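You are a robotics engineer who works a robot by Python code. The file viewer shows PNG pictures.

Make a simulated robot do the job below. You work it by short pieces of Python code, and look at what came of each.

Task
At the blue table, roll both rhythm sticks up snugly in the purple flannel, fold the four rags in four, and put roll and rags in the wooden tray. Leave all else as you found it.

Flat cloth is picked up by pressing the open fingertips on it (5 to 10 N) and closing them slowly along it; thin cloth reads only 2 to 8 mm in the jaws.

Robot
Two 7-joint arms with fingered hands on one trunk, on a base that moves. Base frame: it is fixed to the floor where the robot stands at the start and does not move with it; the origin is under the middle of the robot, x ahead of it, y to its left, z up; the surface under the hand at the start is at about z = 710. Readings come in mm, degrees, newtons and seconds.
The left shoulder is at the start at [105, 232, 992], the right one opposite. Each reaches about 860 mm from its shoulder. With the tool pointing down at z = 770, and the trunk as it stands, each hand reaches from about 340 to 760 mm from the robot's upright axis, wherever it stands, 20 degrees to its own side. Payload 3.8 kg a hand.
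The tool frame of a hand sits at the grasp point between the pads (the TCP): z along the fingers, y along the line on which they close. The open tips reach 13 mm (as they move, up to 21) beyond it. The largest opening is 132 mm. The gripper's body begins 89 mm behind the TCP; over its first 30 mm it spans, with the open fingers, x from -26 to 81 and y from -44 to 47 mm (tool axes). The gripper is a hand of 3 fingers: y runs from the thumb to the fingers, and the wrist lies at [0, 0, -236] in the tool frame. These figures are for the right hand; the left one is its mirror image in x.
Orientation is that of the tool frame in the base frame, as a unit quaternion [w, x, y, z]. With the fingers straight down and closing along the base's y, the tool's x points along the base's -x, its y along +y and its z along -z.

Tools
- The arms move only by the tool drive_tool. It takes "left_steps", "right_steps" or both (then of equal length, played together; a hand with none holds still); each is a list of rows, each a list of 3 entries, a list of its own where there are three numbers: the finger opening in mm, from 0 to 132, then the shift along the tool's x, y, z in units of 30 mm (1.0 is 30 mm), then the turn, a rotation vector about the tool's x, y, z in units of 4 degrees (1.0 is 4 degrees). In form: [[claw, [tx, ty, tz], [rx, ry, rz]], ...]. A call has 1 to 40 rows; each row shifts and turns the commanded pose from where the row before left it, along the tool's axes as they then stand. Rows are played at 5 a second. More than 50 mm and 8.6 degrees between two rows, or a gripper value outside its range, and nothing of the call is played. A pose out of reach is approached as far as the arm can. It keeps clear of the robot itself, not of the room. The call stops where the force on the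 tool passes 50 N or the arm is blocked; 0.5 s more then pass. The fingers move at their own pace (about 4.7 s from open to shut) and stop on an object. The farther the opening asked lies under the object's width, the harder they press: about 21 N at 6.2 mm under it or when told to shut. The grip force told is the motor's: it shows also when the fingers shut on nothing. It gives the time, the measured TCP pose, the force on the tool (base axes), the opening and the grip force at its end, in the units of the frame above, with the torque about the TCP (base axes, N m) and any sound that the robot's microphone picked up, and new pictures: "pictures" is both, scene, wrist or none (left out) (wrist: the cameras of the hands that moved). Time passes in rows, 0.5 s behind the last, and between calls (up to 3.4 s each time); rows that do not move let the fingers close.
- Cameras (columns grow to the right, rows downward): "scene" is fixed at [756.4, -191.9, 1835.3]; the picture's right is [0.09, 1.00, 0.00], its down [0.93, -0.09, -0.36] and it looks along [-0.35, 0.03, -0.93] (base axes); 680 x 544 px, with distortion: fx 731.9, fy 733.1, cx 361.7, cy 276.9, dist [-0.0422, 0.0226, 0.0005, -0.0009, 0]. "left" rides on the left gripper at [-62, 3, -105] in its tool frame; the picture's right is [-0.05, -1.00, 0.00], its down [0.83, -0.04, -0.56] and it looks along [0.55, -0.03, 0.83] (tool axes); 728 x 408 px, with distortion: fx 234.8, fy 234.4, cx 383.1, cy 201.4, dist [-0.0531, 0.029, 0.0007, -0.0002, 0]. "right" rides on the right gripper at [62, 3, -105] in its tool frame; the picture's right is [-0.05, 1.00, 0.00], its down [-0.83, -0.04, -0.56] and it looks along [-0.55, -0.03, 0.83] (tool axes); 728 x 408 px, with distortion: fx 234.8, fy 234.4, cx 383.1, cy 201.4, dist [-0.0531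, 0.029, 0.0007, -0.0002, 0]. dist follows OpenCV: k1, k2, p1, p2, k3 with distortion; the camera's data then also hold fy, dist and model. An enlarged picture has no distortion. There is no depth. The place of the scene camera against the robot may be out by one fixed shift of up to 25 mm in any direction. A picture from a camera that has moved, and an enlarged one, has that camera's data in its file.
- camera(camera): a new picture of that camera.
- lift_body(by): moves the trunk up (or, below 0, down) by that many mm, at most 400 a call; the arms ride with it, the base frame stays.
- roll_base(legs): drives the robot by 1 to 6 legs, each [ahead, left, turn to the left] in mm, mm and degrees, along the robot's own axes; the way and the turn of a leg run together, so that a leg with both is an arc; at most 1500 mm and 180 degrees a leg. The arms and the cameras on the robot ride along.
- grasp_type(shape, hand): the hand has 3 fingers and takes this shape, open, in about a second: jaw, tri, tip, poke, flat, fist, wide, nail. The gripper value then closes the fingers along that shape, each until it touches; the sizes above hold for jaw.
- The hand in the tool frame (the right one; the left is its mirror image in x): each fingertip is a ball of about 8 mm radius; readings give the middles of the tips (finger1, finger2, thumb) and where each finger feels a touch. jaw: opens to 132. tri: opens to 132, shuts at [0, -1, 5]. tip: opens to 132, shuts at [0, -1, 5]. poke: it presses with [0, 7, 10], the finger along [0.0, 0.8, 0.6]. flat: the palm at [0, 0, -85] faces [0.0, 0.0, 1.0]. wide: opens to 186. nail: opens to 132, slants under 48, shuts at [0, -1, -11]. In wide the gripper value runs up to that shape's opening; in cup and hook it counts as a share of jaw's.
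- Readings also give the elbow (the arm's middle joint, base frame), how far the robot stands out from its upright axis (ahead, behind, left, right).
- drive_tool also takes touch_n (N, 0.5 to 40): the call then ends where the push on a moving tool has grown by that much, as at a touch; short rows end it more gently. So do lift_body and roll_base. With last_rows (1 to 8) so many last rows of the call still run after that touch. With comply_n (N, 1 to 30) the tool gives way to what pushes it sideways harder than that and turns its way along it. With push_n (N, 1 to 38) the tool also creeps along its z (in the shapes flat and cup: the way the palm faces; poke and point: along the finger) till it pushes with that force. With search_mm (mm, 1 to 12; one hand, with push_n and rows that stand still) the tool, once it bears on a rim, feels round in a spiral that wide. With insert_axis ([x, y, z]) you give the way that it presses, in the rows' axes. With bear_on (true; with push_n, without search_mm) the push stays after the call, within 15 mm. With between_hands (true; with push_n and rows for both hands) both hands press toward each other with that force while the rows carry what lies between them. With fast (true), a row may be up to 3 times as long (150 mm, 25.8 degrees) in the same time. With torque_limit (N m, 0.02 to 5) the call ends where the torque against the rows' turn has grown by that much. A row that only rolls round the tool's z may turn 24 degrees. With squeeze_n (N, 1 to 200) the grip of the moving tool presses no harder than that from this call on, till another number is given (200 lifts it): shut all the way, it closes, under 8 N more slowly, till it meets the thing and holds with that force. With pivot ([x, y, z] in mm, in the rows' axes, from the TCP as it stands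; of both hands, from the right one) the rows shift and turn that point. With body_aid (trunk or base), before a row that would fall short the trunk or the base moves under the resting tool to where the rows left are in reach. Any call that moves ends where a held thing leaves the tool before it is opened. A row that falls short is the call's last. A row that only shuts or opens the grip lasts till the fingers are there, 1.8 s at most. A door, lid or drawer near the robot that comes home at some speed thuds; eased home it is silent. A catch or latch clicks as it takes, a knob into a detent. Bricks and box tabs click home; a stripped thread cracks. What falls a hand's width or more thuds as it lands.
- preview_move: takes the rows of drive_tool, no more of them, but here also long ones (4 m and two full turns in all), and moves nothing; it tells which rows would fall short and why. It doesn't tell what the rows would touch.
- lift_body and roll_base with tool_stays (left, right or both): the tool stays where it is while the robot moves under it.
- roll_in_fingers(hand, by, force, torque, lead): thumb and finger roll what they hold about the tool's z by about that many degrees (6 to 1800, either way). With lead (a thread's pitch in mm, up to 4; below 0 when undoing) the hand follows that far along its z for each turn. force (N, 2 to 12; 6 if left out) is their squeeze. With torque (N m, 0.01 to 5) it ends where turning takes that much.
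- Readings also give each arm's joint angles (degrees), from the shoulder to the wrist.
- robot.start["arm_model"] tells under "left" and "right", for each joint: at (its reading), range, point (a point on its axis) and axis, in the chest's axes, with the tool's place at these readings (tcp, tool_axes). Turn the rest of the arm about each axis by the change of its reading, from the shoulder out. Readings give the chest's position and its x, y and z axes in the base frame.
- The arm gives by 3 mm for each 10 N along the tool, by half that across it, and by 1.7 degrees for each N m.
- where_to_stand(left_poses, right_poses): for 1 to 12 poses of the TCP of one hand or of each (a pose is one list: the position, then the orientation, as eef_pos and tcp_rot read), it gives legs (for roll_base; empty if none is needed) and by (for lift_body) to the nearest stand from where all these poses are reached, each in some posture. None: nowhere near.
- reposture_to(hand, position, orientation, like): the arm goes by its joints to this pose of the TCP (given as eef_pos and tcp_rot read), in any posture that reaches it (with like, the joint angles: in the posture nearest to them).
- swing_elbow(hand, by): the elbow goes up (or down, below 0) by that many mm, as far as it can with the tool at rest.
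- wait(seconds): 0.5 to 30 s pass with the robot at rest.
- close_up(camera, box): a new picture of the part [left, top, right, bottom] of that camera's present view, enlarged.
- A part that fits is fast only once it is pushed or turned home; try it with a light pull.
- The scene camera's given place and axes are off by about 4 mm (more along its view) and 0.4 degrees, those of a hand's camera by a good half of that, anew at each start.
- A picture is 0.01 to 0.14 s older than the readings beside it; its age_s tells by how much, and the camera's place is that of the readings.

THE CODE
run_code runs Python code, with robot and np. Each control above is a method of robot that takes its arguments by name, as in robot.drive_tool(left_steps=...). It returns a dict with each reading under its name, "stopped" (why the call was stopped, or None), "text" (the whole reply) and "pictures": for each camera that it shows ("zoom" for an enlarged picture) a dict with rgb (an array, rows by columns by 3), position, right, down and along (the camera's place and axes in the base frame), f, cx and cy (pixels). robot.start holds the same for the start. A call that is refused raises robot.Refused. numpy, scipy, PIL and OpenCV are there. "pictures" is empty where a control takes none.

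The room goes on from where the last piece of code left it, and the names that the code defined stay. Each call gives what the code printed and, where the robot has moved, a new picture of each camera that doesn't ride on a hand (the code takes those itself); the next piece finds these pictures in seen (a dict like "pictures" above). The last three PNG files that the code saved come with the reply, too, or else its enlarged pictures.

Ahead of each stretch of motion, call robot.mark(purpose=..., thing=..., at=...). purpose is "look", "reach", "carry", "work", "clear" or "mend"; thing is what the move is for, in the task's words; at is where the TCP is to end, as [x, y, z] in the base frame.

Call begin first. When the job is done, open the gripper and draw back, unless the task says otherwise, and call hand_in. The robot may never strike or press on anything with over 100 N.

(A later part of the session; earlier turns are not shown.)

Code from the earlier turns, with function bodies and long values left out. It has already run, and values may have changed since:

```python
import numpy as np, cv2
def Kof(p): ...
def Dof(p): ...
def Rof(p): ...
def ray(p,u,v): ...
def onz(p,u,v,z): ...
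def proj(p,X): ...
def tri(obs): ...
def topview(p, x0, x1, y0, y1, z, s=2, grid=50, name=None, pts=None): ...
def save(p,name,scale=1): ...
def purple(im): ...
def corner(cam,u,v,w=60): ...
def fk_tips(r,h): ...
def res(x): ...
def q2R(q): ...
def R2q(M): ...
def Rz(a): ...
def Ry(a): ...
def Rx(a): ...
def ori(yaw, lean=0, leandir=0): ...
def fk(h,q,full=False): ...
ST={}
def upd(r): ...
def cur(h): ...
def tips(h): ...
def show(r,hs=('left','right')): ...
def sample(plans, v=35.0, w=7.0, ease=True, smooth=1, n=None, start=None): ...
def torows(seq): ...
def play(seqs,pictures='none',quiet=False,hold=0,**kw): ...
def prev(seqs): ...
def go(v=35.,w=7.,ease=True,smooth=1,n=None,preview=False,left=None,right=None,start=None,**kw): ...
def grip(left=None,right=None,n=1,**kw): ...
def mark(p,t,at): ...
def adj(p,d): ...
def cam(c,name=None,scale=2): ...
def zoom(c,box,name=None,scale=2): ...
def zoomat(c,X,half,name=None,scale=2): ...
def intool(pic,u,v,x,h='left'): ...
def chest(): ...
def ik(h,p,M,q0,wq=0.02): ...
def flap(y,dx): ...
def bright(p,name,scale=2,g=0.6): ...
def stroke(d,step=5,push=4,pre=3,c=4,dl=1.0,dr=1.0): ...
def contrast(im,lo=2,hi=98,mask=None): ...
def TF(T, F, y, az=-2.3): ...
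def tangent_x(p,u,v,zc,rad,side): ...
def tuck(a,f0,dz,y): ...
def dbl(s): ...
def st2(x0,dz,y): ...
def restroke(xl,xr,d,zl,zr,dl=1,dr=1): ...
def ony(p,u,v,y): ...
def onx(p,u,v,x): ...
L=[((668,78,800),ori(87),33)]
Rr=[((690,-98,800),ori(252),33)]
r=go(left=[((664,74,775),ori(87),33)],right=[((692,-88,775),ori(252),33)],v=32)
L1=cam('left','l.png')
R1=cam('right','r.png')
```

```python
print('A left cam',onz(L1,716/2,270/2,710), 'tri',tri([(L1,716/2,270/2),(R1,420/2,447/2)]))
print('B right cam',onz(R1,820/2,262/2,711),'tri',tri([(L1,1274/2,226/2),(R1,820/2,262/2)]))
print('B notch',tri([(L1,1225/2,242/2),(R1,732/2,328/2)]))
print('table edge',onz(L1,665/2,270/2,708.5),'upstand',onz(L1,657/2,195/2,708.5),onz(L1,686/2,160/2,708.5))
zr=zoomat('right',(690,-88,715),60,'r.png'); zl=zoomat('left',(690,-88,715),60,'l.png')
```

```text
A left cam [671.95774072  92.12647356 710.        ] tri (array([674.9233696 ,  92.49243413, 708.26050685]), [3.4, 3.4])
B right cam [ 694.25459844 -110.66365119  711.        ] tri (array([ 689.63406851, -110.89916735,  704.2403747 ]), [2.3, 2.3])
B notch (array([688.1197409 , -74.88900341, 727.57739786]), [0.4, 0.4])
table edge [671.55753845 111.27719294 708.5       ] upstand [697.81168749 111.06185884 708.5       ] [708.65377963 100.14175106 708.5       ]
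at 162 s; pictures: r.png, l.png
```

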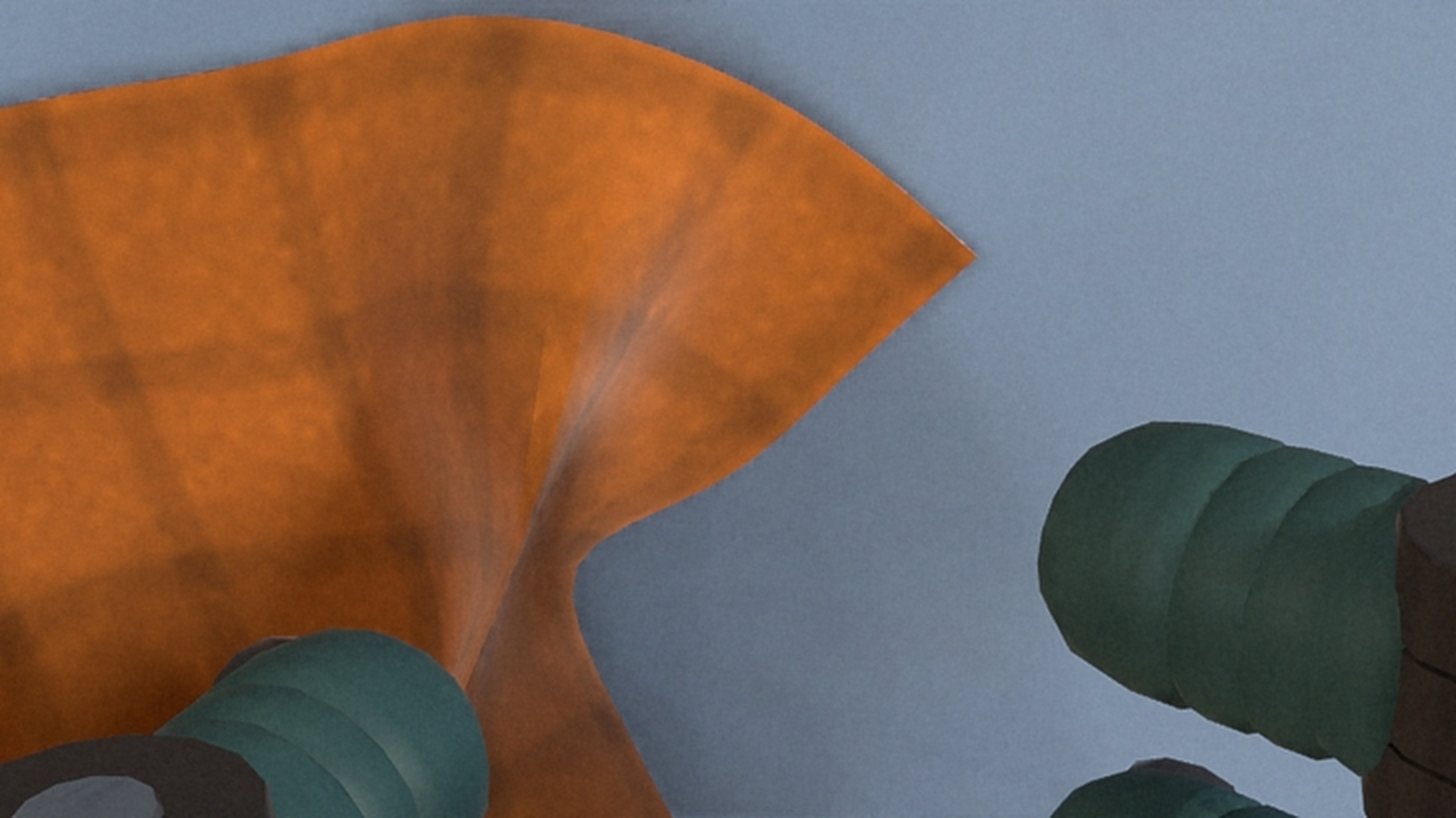

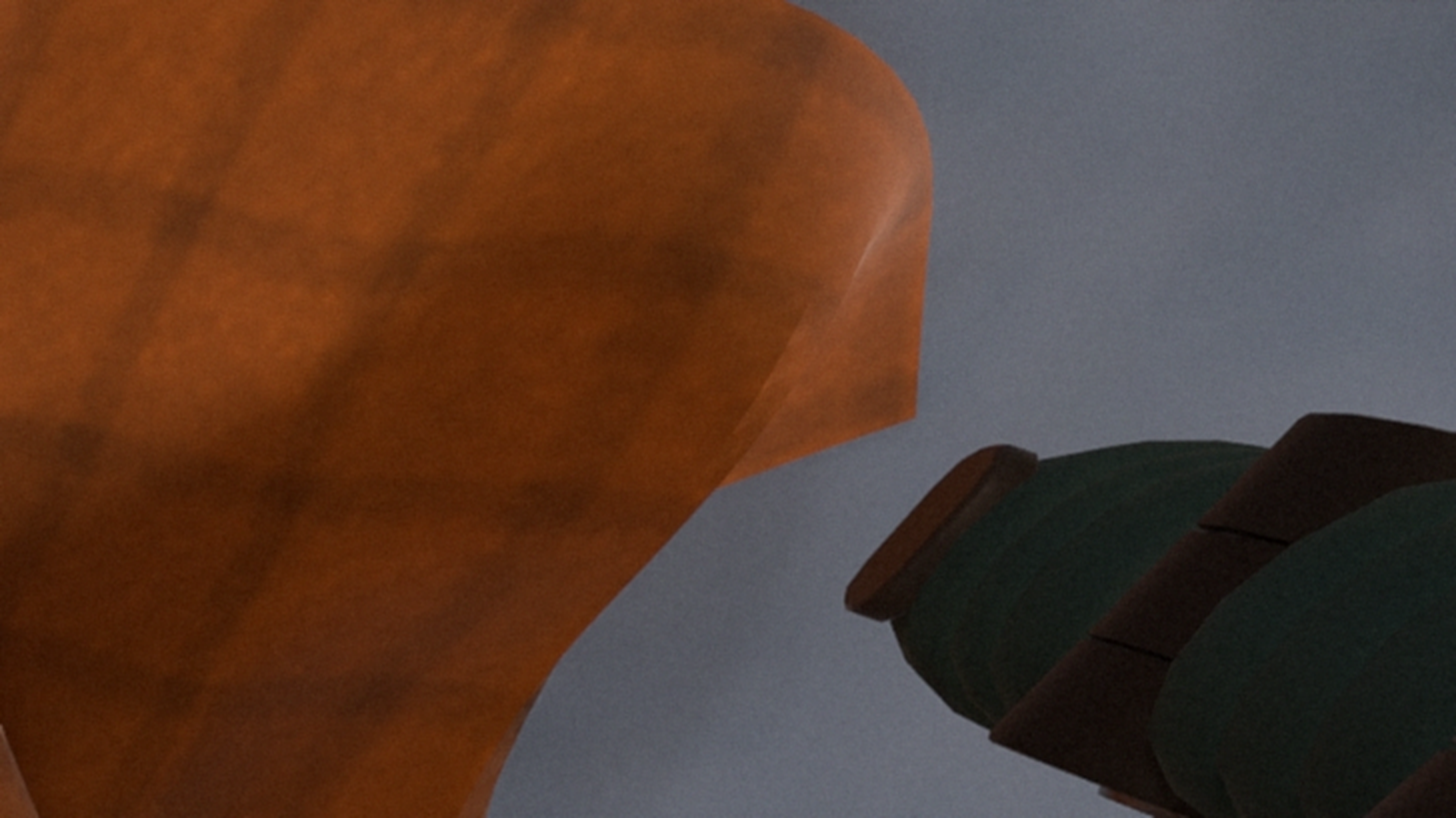

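```python
def lever(h):
    p,M=cur(h); F=np.array(ST[h+'_force'],float); T=np.array(ST[h+'_ft_torque'],float)-T0[h]
    Ft=M.T@F; Tt=M.T@T
    return 'Fz %.1f lever y %.0f x %.0f'%(F[2],1000*Tt[0]/Ft[2],-1000*Tt[1]/Ft[2])
T0={}
def tare():
    for h in('left','right'): T0[h]=np.array(ST[h+'_ft_torque'],float)
L=[((670.4,65.6,745),ori(87,0.3,87),36,15),((670.4,65.6,729),None,36,10)]; Rr=[((702,-85.5,745),ori(252,-0.4,252),36,15),((702,-85.5,730),None,36,10)]
go(left=L,right=Rr,preview=True)
r=go(left=L,right=Rr); tare()
r=grip(left=36,right=36,n=5,push_n=10)
print(lever('left'),'|',lever('right'))
L2=cam('left','l.png'); R2=cam('right','r.png')
```

```text
preview: right hand would fall short: row 2, 4 (row 2: the arm is stretched; short by 8.0 mm and 0.0 degrees; the last pose is in reach with the trunk moved by -50.0 mm; with body_aid the robot looks for a place from which the rows are in reach)
left fingertips at the last pose, as now bent (base frame): [[683.0, 89.0, 724.0], [659.0, 90.0, 723.0], [669.0, 40.0, 725.0]]
right fingertips at the last pose, as now bent (base frame): [[706.0, -112.0, 725.0], [684.0, -104.0, 725.0], [710.0, -61.0, 727.0]]
t 163.1 stopped: None
  left [668.1  68.  756. ] yaw 87.3 z [ 0.  0. -1.] F [0.0, -0.4, 0.1] gap 34.4 gf 0.1 q [111, 82, -77, 95, -83, 84, -54]
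  right [695.3 -88.1 763.1] yaw -107.7 z [ 0.    0.01 -1.  ] F [-0.3, -0.3, 0.2] gap 35.9 gf 0.0 q [132, -5, -73, 13, -91, 91, -26]
  | right hand out of reach, approached as far as the arm can: row 2 (row 2: the arm is stretched; short by 8.0 mm and 0.0 degrees)
  | left joints allow a turn about the tool's z of: [110.0, -220.0]
  | right joints allow a turn about the tool's z of: [200.0, -150.0]
  err left [-2.3  2.4 27. ] 0.4
  err right [-6.7 -2.6 33.1] 0.3
t 164.5 stopped: None
  left [668.3  69.4 734. ] yaw 87.3 z [ 0. -0. -1.] F [-0.1, -0.4, 0.1] gap 34.4 gf 0.0 q [109, 81, -78, 95, -85, 81, -54]
  right [695.1 -88.1 742.2] yaw -107.7 z [ 0.  0. -1.] F [-0.2, -0.3, 0.2] gap 35.9 gf 0.0 q [130, -6, -74, 13, -91, 89, -26]
  | left_mean force: [-0.13, -0.4, -0.16]
  | right_mean force: [-0.06, -0.19, -0.03]
  | left joints allow a turn about the tool's z of: [110.0, -220.0]
  | right joints allow a turn about the tool's z of: [200.0, -150.0]
Fz 0.1 lever y 109 x -195 | Fz 0.2 lever y 15 x -48
at 164 s; pictures: scene, l.png, r.png
```

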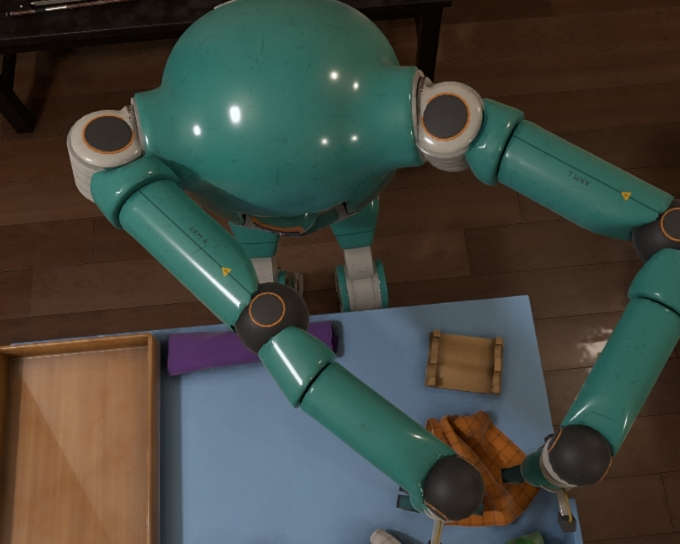

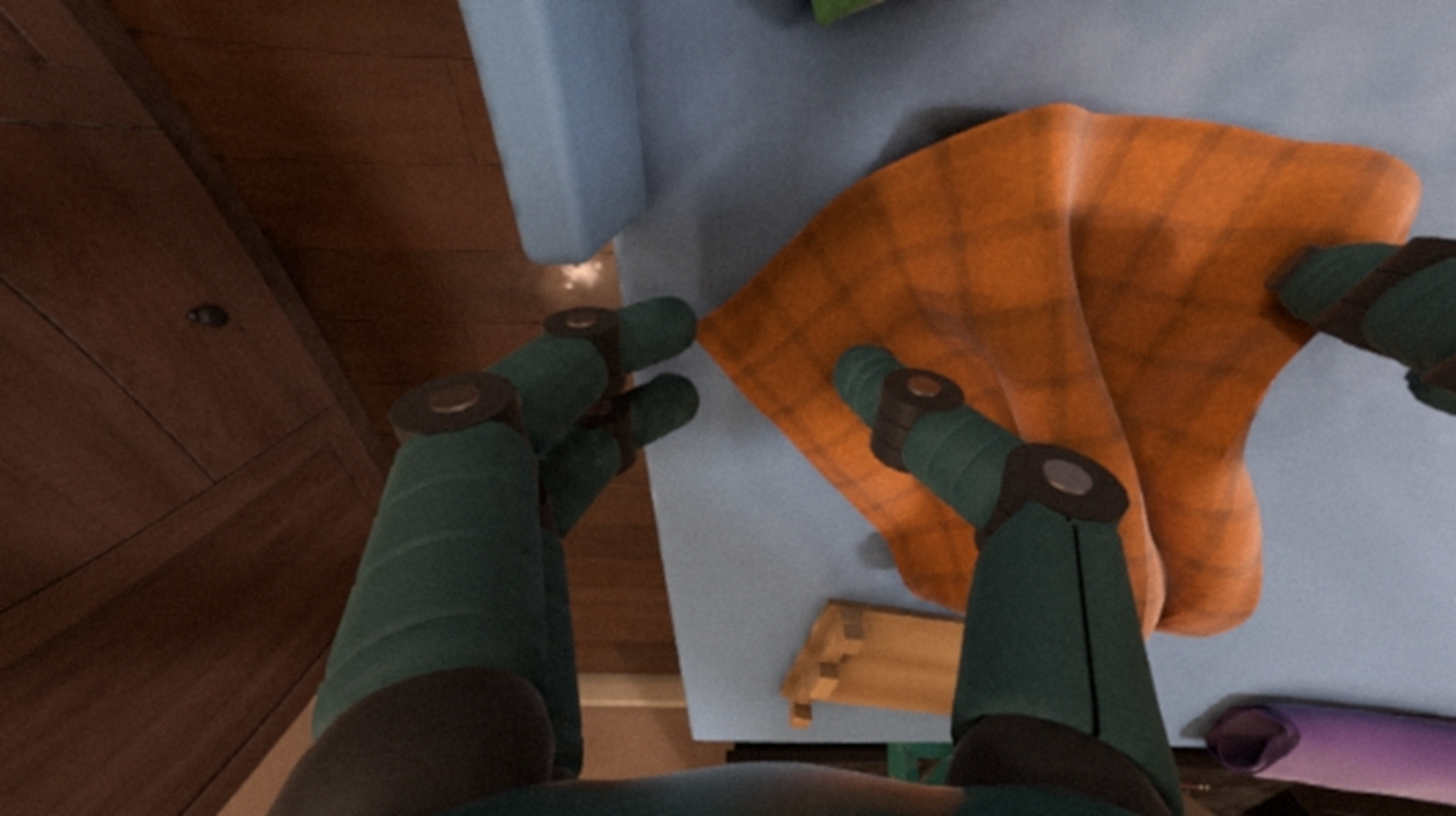

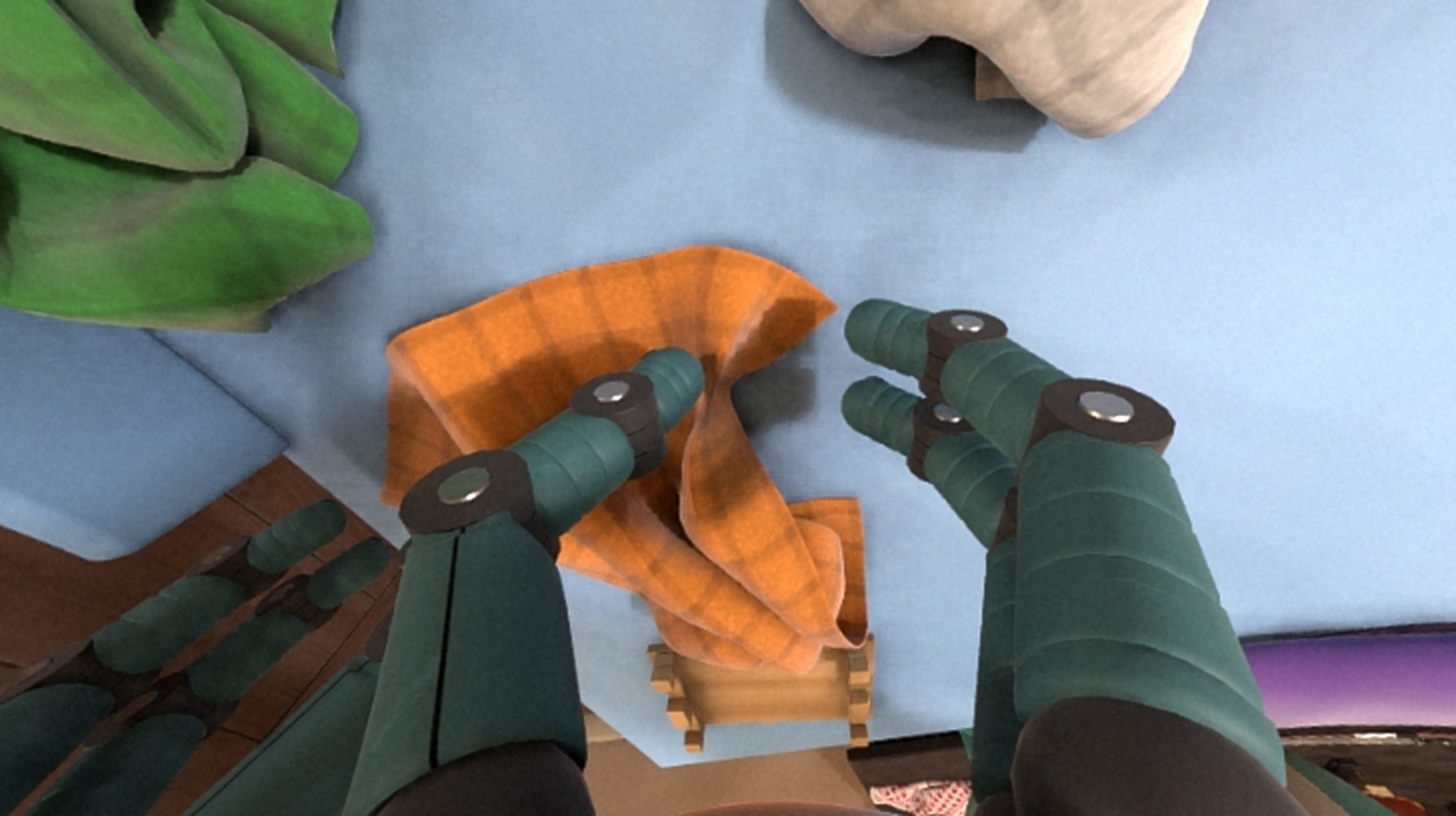

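```python
def gop(left=None,right=None,v=35.,w=7.,ease=True,smooth=1,n=None,**kw):
    plans={h:p for h,p in (('left',left),('right',right)) if p is not None}
    s=sample(plans,v,w,ease,smooth,n)
    for a in range(0,len(next(iter(s.values())))-1,40): pass
    rows={h+'_steps':torows(q)[:40] for h,q in s.items()}
    t=robot.preview_move(**rows)['text']
    if 'every row is in reach' not in t: print('NOT PLAYED:',t[:700]); raise SystemExit
    return play(s,**kw)
r=upd(robot.roll_base(legs=[[15,30,0]],tool_stays='both')); show(r); print(ST['robot x, y, heading'])
L3=cam('left'); R3=cam('right','r.png')
print('A',onz(L1,716/2,270/2,710),'B',onz(R2,836/2,309/2,711))
save(L3,'l.png',2)
```

```text
t 166.3 stopped: None
  left [667.9  67.7 734.6] yaw 87.3 z [ 0. -0. -1.] F [-0.1, -0.5, 0.0] gap 34.4 gf 0.0 q [110, 80, -77, 100, -86, 82, -48]
  right [694.8 -89.2 741.5] yaw -107.7 z [ 0.    0.01 -1.  ] F [-0.2, -0.4, -0.2] gap 35.9 gf 0.1 q [125, 11, -75, 47, -92, 89, -10]
[121.5, -224.1, 0.3]
A [671.95774072  92.12647356 710.        ] B [ 693.6494644  -110.35566392  711.        ]
at 166 s; pictures: scene, r.png, l.png
```

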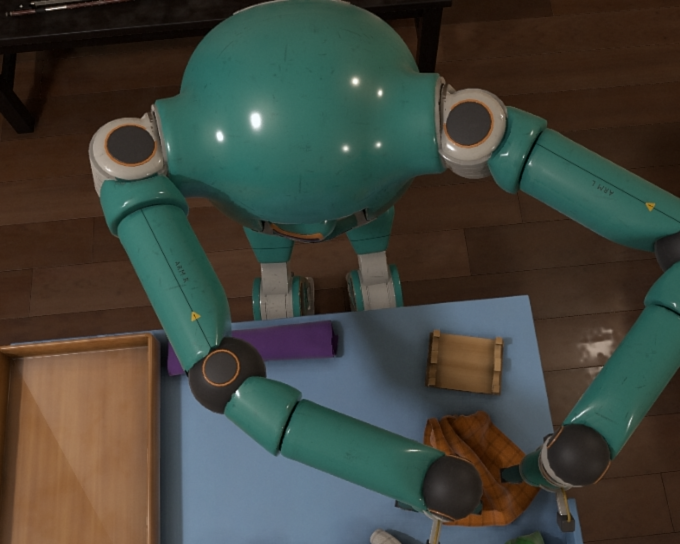

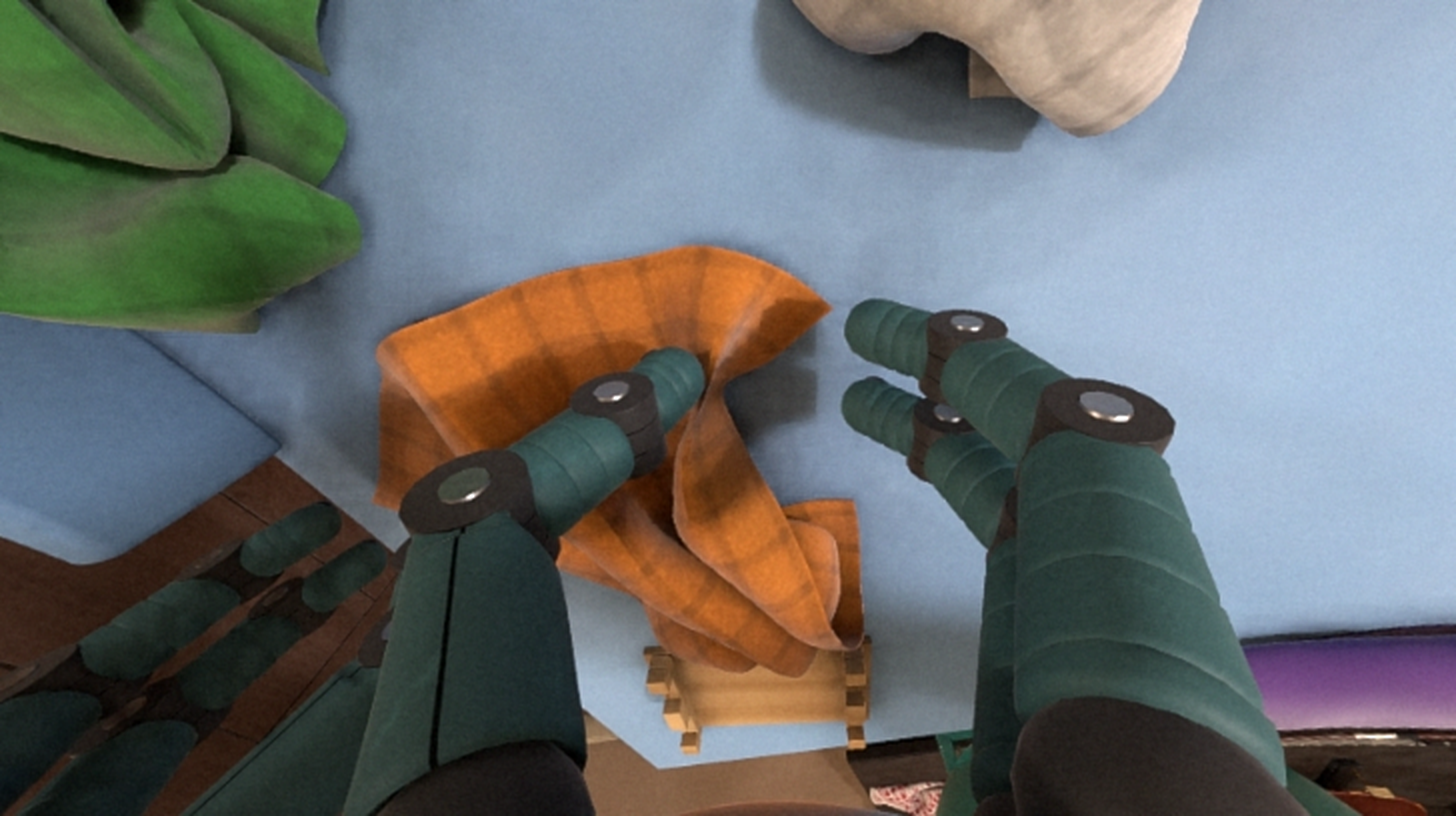

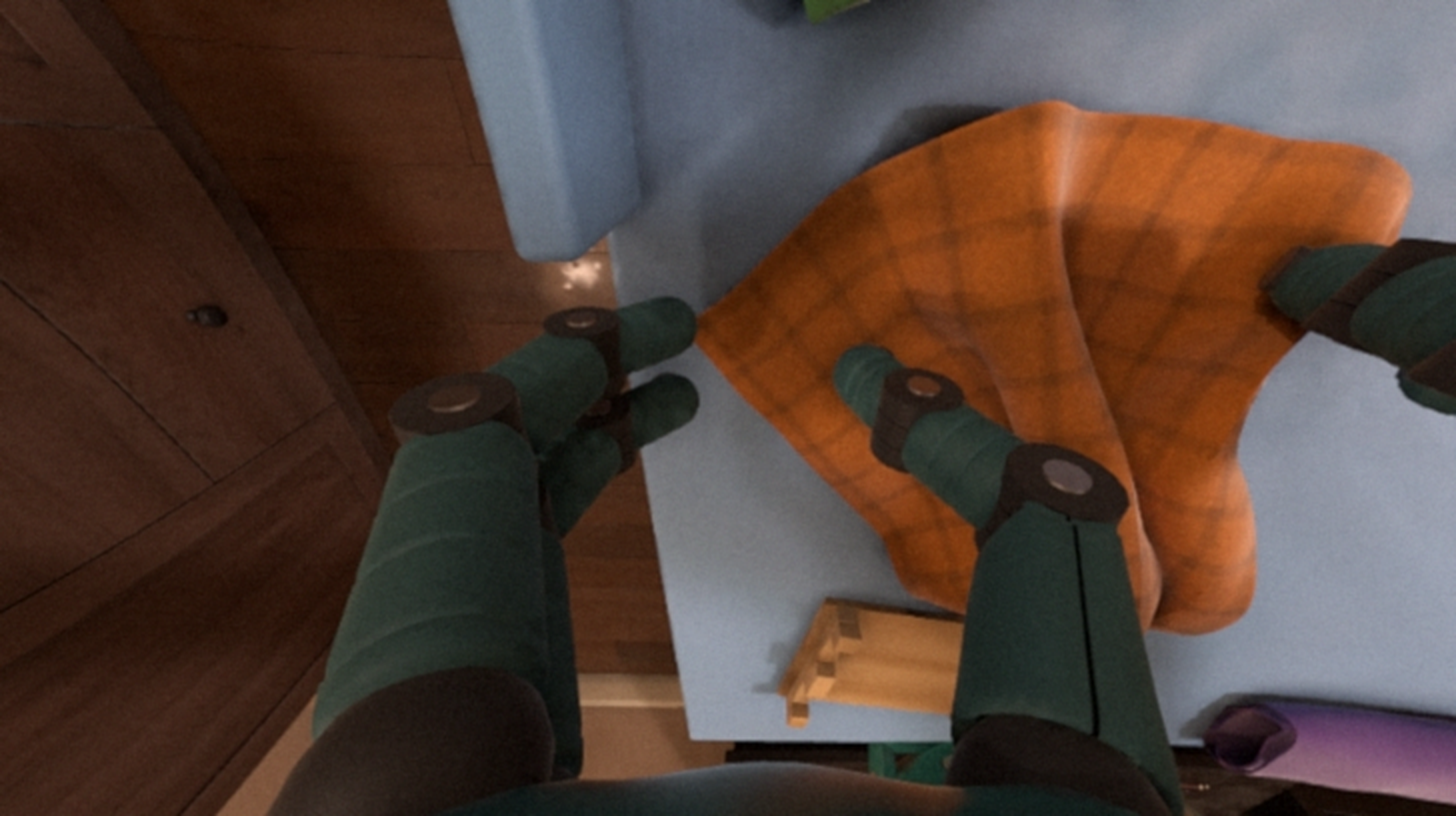

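```python
print(onz(R3,830/2,308/2,711))
r=gop(left=[((670.4,66.5,728),ori(87,0.3,87),36,8)],right=[((702,-85.5,729.5),ori(252,-0.4,252),36,8)],ease=False); tare()
r=grip(left=36,right=36,n=5,push_n=10)
print(lever('left'),'|',lever('right'))
zl=zoomat('left',cur('left')[0]-[0,0,10],60,'l.png'); zr=zoomat('right',cur('right')[0]-[0,0,10],60,'r.png')
```

```text
[ 695.15247776 -109.83393447  711.        ]
t 167.0 stopped: None
  left [670.   66.5 727.8] yaw 87.3 z [ 0. -0. -1.] F [-0.1, -0.3, -0.2] gap 34.4 gf 0.1 q [109, 80, -78, 100, -86, 81, -48]
  right [701.7 -85.4 729.8] yaw -108.1 z [ 0.    0.01 -1.  ] F [0.0, -0.3, 0.4] gap 35.9 gf 0.1 q [125, 9, -76, 42, -92, 88, -12]
  | left joints allow a turn about the tool's z of: [120.0, -220.0]
  | right joints allow a turn about the tool's z of: [180.0, -160.0]
t 168.5 stopped: None
  left [670.1  66.1 722.7] yaw 87.1 z [ 0. -0. -1.] F [-0.8, 0.7, 9.7] gap 36.7 gf 0.0 q [108, 79, -78, 99, -86, 80, -48]
  right [702.  -85.6 724. ] yaw -108.1 z [ 0.  0. -1.] F [-0.2, -1.2, 11.2] gap 36.2 gf 0.0 q [124, 8, -76, 41, -92, 88, -12]
  | left_mean force: [-0.51, 0.14, 6.99]
  | left_touch: [[-7.2, 26.5, 15.5], [14.7, 25.3, 13.7], -]
  | right_mean force: [0.12, -0.54, 7.16]
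  | right_touch: [[11.8, 24.6, 14.0], [-12.4, 25.4, 13.3], -]
  | left joints allow a turn about the tool's z of: [120.0, -220.0]
  | right joints allow a turn about the tool's z of: [180.0, -160.0]
Fz 9.7 lever y 2 x 8 | Fz 11.2 lever y 14 x 4
at 168 s; pictures: scene, l.png, r.png
```

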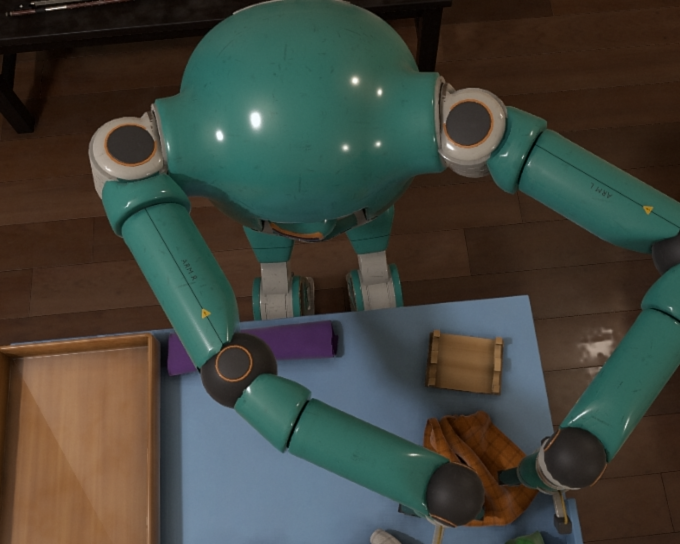

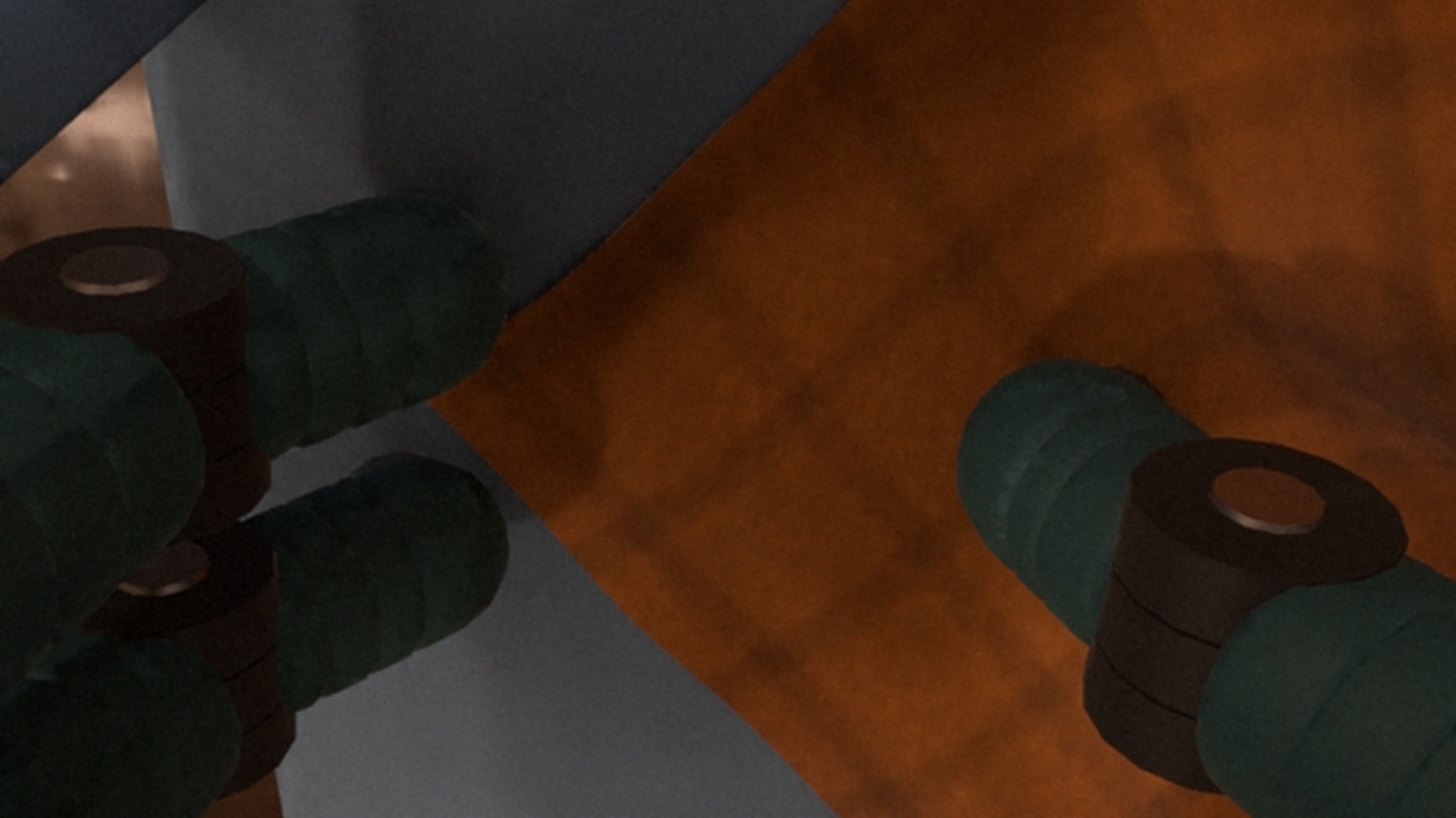

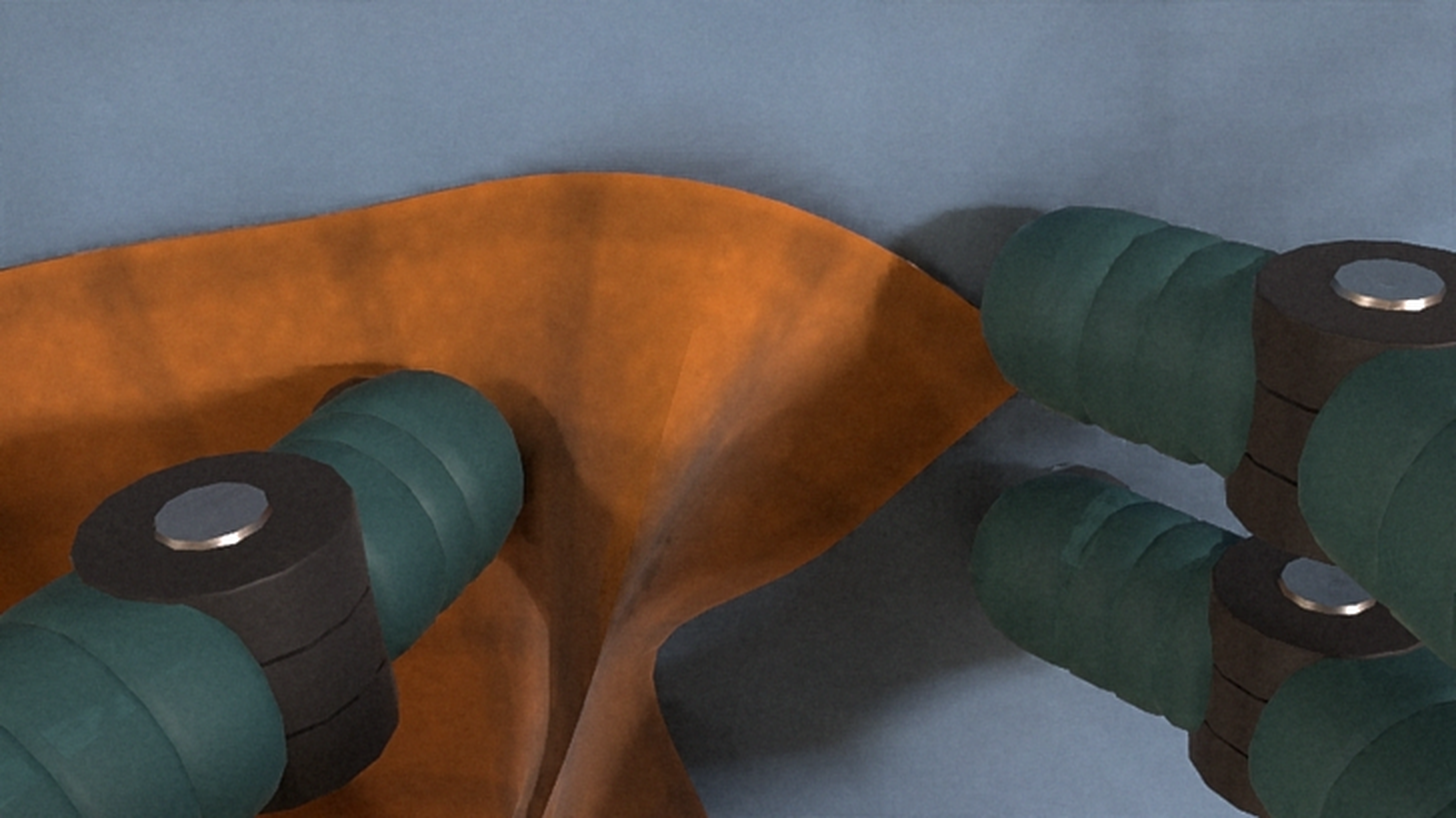

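```python
mark('work','orange rag',cur('left')[0])
r=grip(left=0,right=0,n=2,push_n=10,squeeze_n=7)
zl=zoomat('left',cur('left')[0]-[0,0,10],60,'l.png'); zr=zoomat('right',cur('right')[0]-[0,0,10],60,'r.png')
```

```text
t 171.2 stopped: None
  left [670.8  66.6 723.3] yaw 87.3 z [ 0.01  0.01 -1.  ] F [1.0, 0.9, 9.2] gap 0.0 gf 7.0 q [108, 79, -78, 99, -87, 80, -48]
  right [702.2 -85.3 723.3] yaw -108.1 z [ 0.01  0.01 -1.  ] F [-0.6, -0.5, 9.5] gap 0.0 gf 7.0 q [124, 8, -76, 42, -92, 88, -12]
  | left_mean force: [0.4, 0.71, 10.0]
  | left_touch: [[-9.0, 0.8, 15.8], -, -]
  | right_mean force: [-0.33, -0.24, 7.73]
  | right_touch: [[11.6, 2.1, 13.5], [-11.8, 2.2, 14.5], -]
  | left joints allow a turn about the tool's z of: [120.0, -220.0]
  | right joints allow a turn about the tool's z of: [180.0, -160.0]
at 171 s; pictures: scene, l.png, r.png
```

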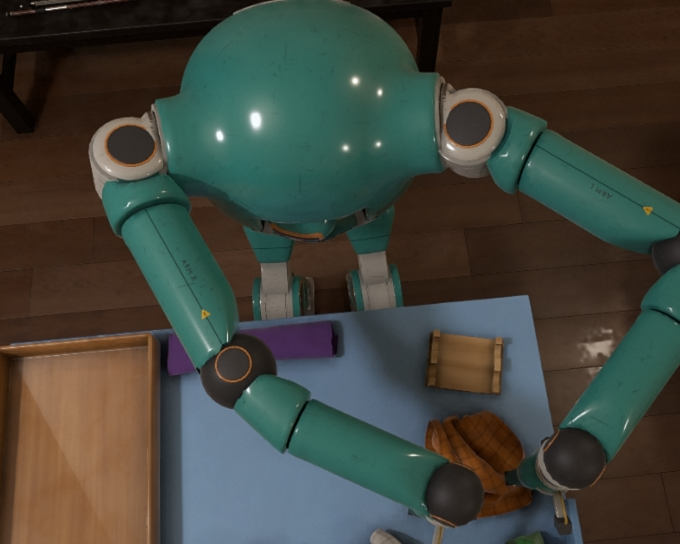

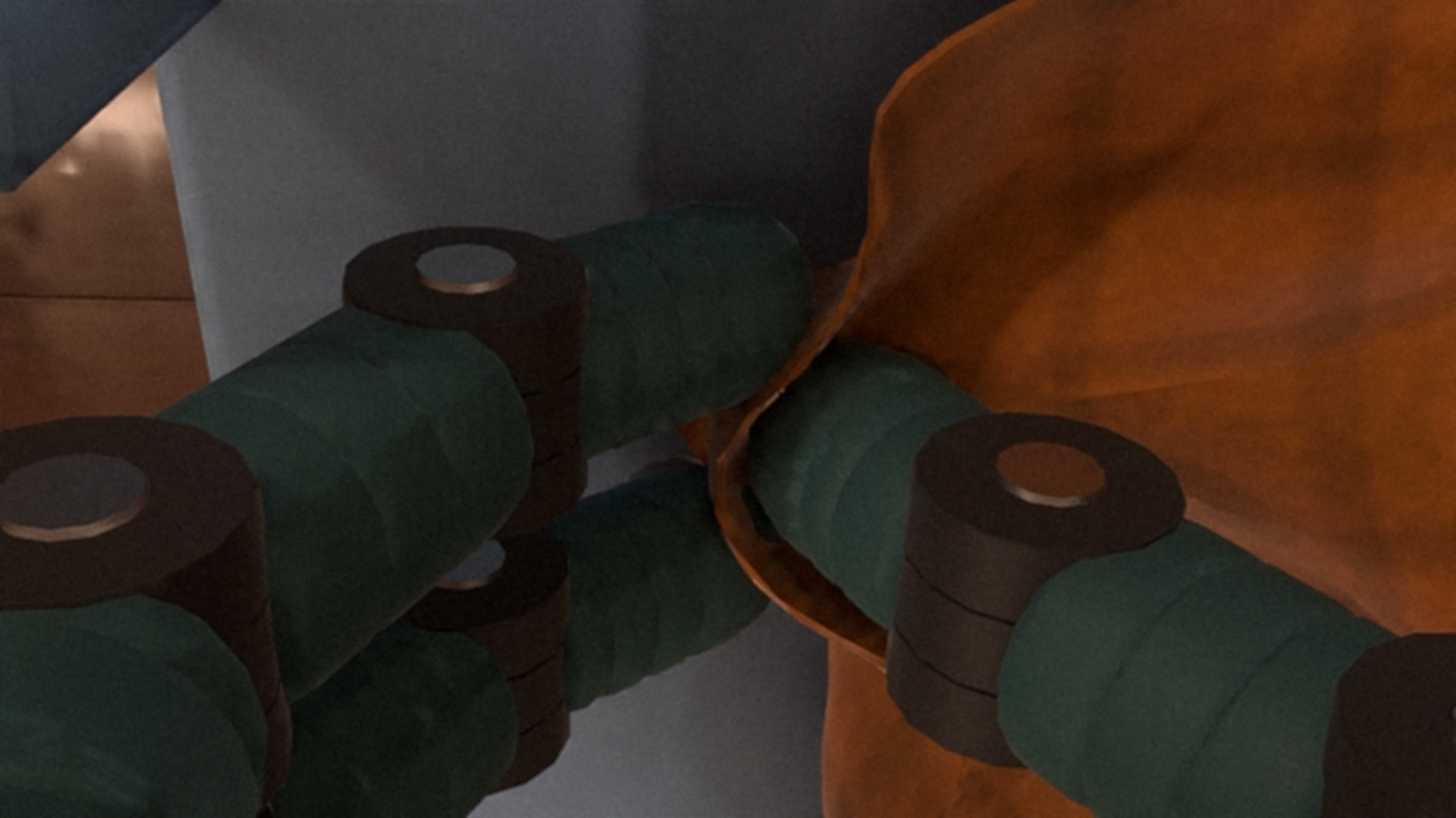

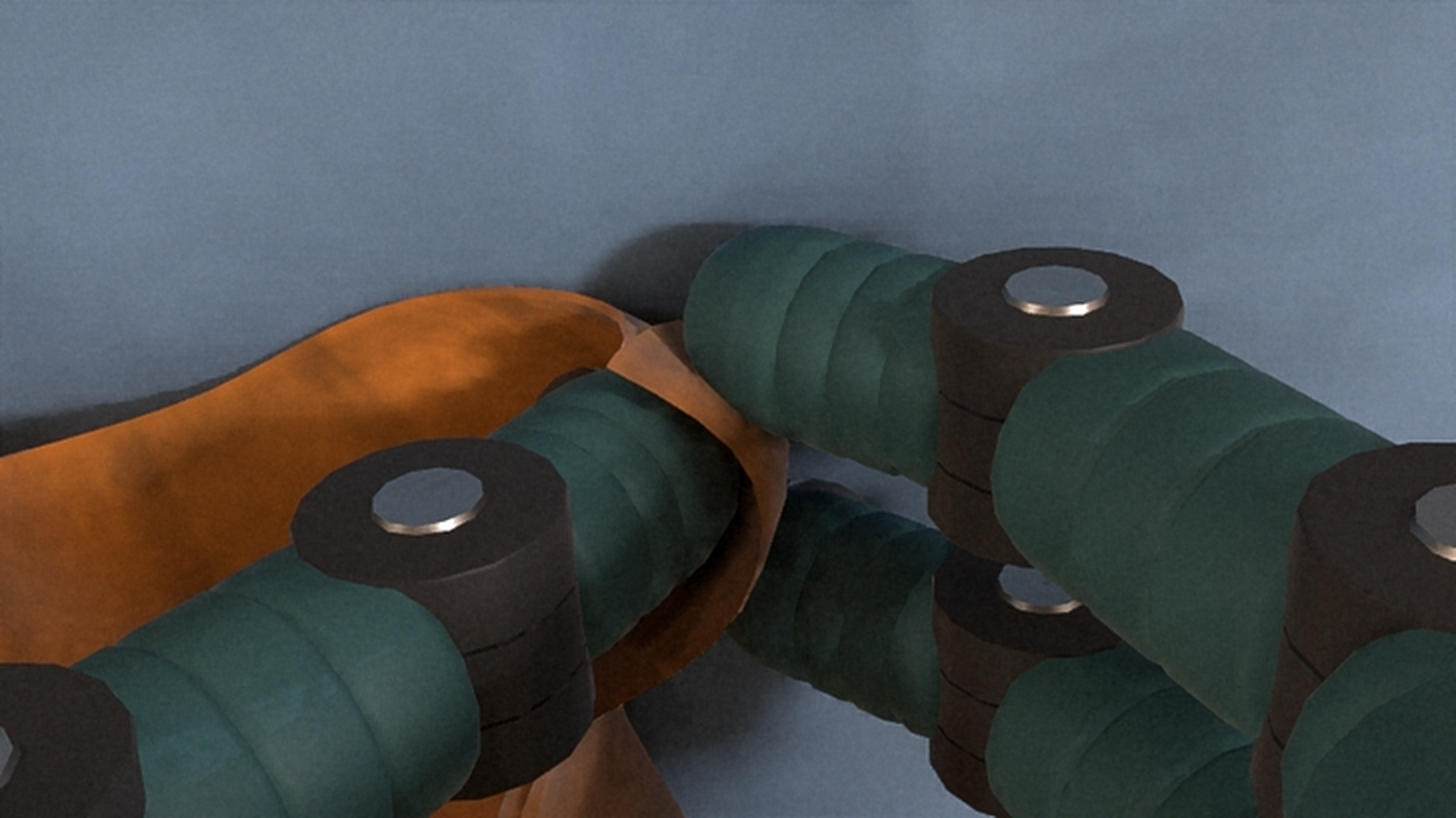

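```python
mark('work','orange rag',[600,-238,950])
L=[((670,68,760),ori(82),0,14),((660,60,850),ori(66),0,28),((635,-10,940),ori(56),0,30),((600,-238,950),ori(52),0,32)]
Rr=[((697,-88,760),ori(258),0,14),((672,-110,850),ori(288),0,28),((638,-188,940),ori(304),0,30),((600,-418,950),ori(308),0,32)]
r=gop(left=L,right=Rr,squeeze_n=7)
l=cam('left','l.png'); q=cam('right','r.png'); zs=zoomat('scene',(600,-328,850),190,'s.png')
```

```text
t 175.7 stopped: None
  left [ 598.2 -239.2  945.9] yaw 51.5 z [-0.01 -0.01 -1.  ] F [-0.8, -6.9, -0.7] gap 0.0 gf 6.7 q [142, 42, -73, 88, -68, 101, -48]
  right [ 600.4 -415.9  946. ] yaw -51.9 z [-0.01  0.   -1.  ] F [0.5, 6.6, 0.2] gap 0.0 gf 6.9 q [135, 76, -70, 106, -67, 104, -64]
  | left joints allow a turn about the tool's z of: [120.0, -230.0]
  | right joints allow a turn about the tool's z of: [240.0, -110.0]
  err left [-1.8 -1.2 -4.1] 0.8
  err right [ 0.4  2.1 -4. ] 0.3
at 177 s; pictures: scene, l.png, r.png, s.png
```

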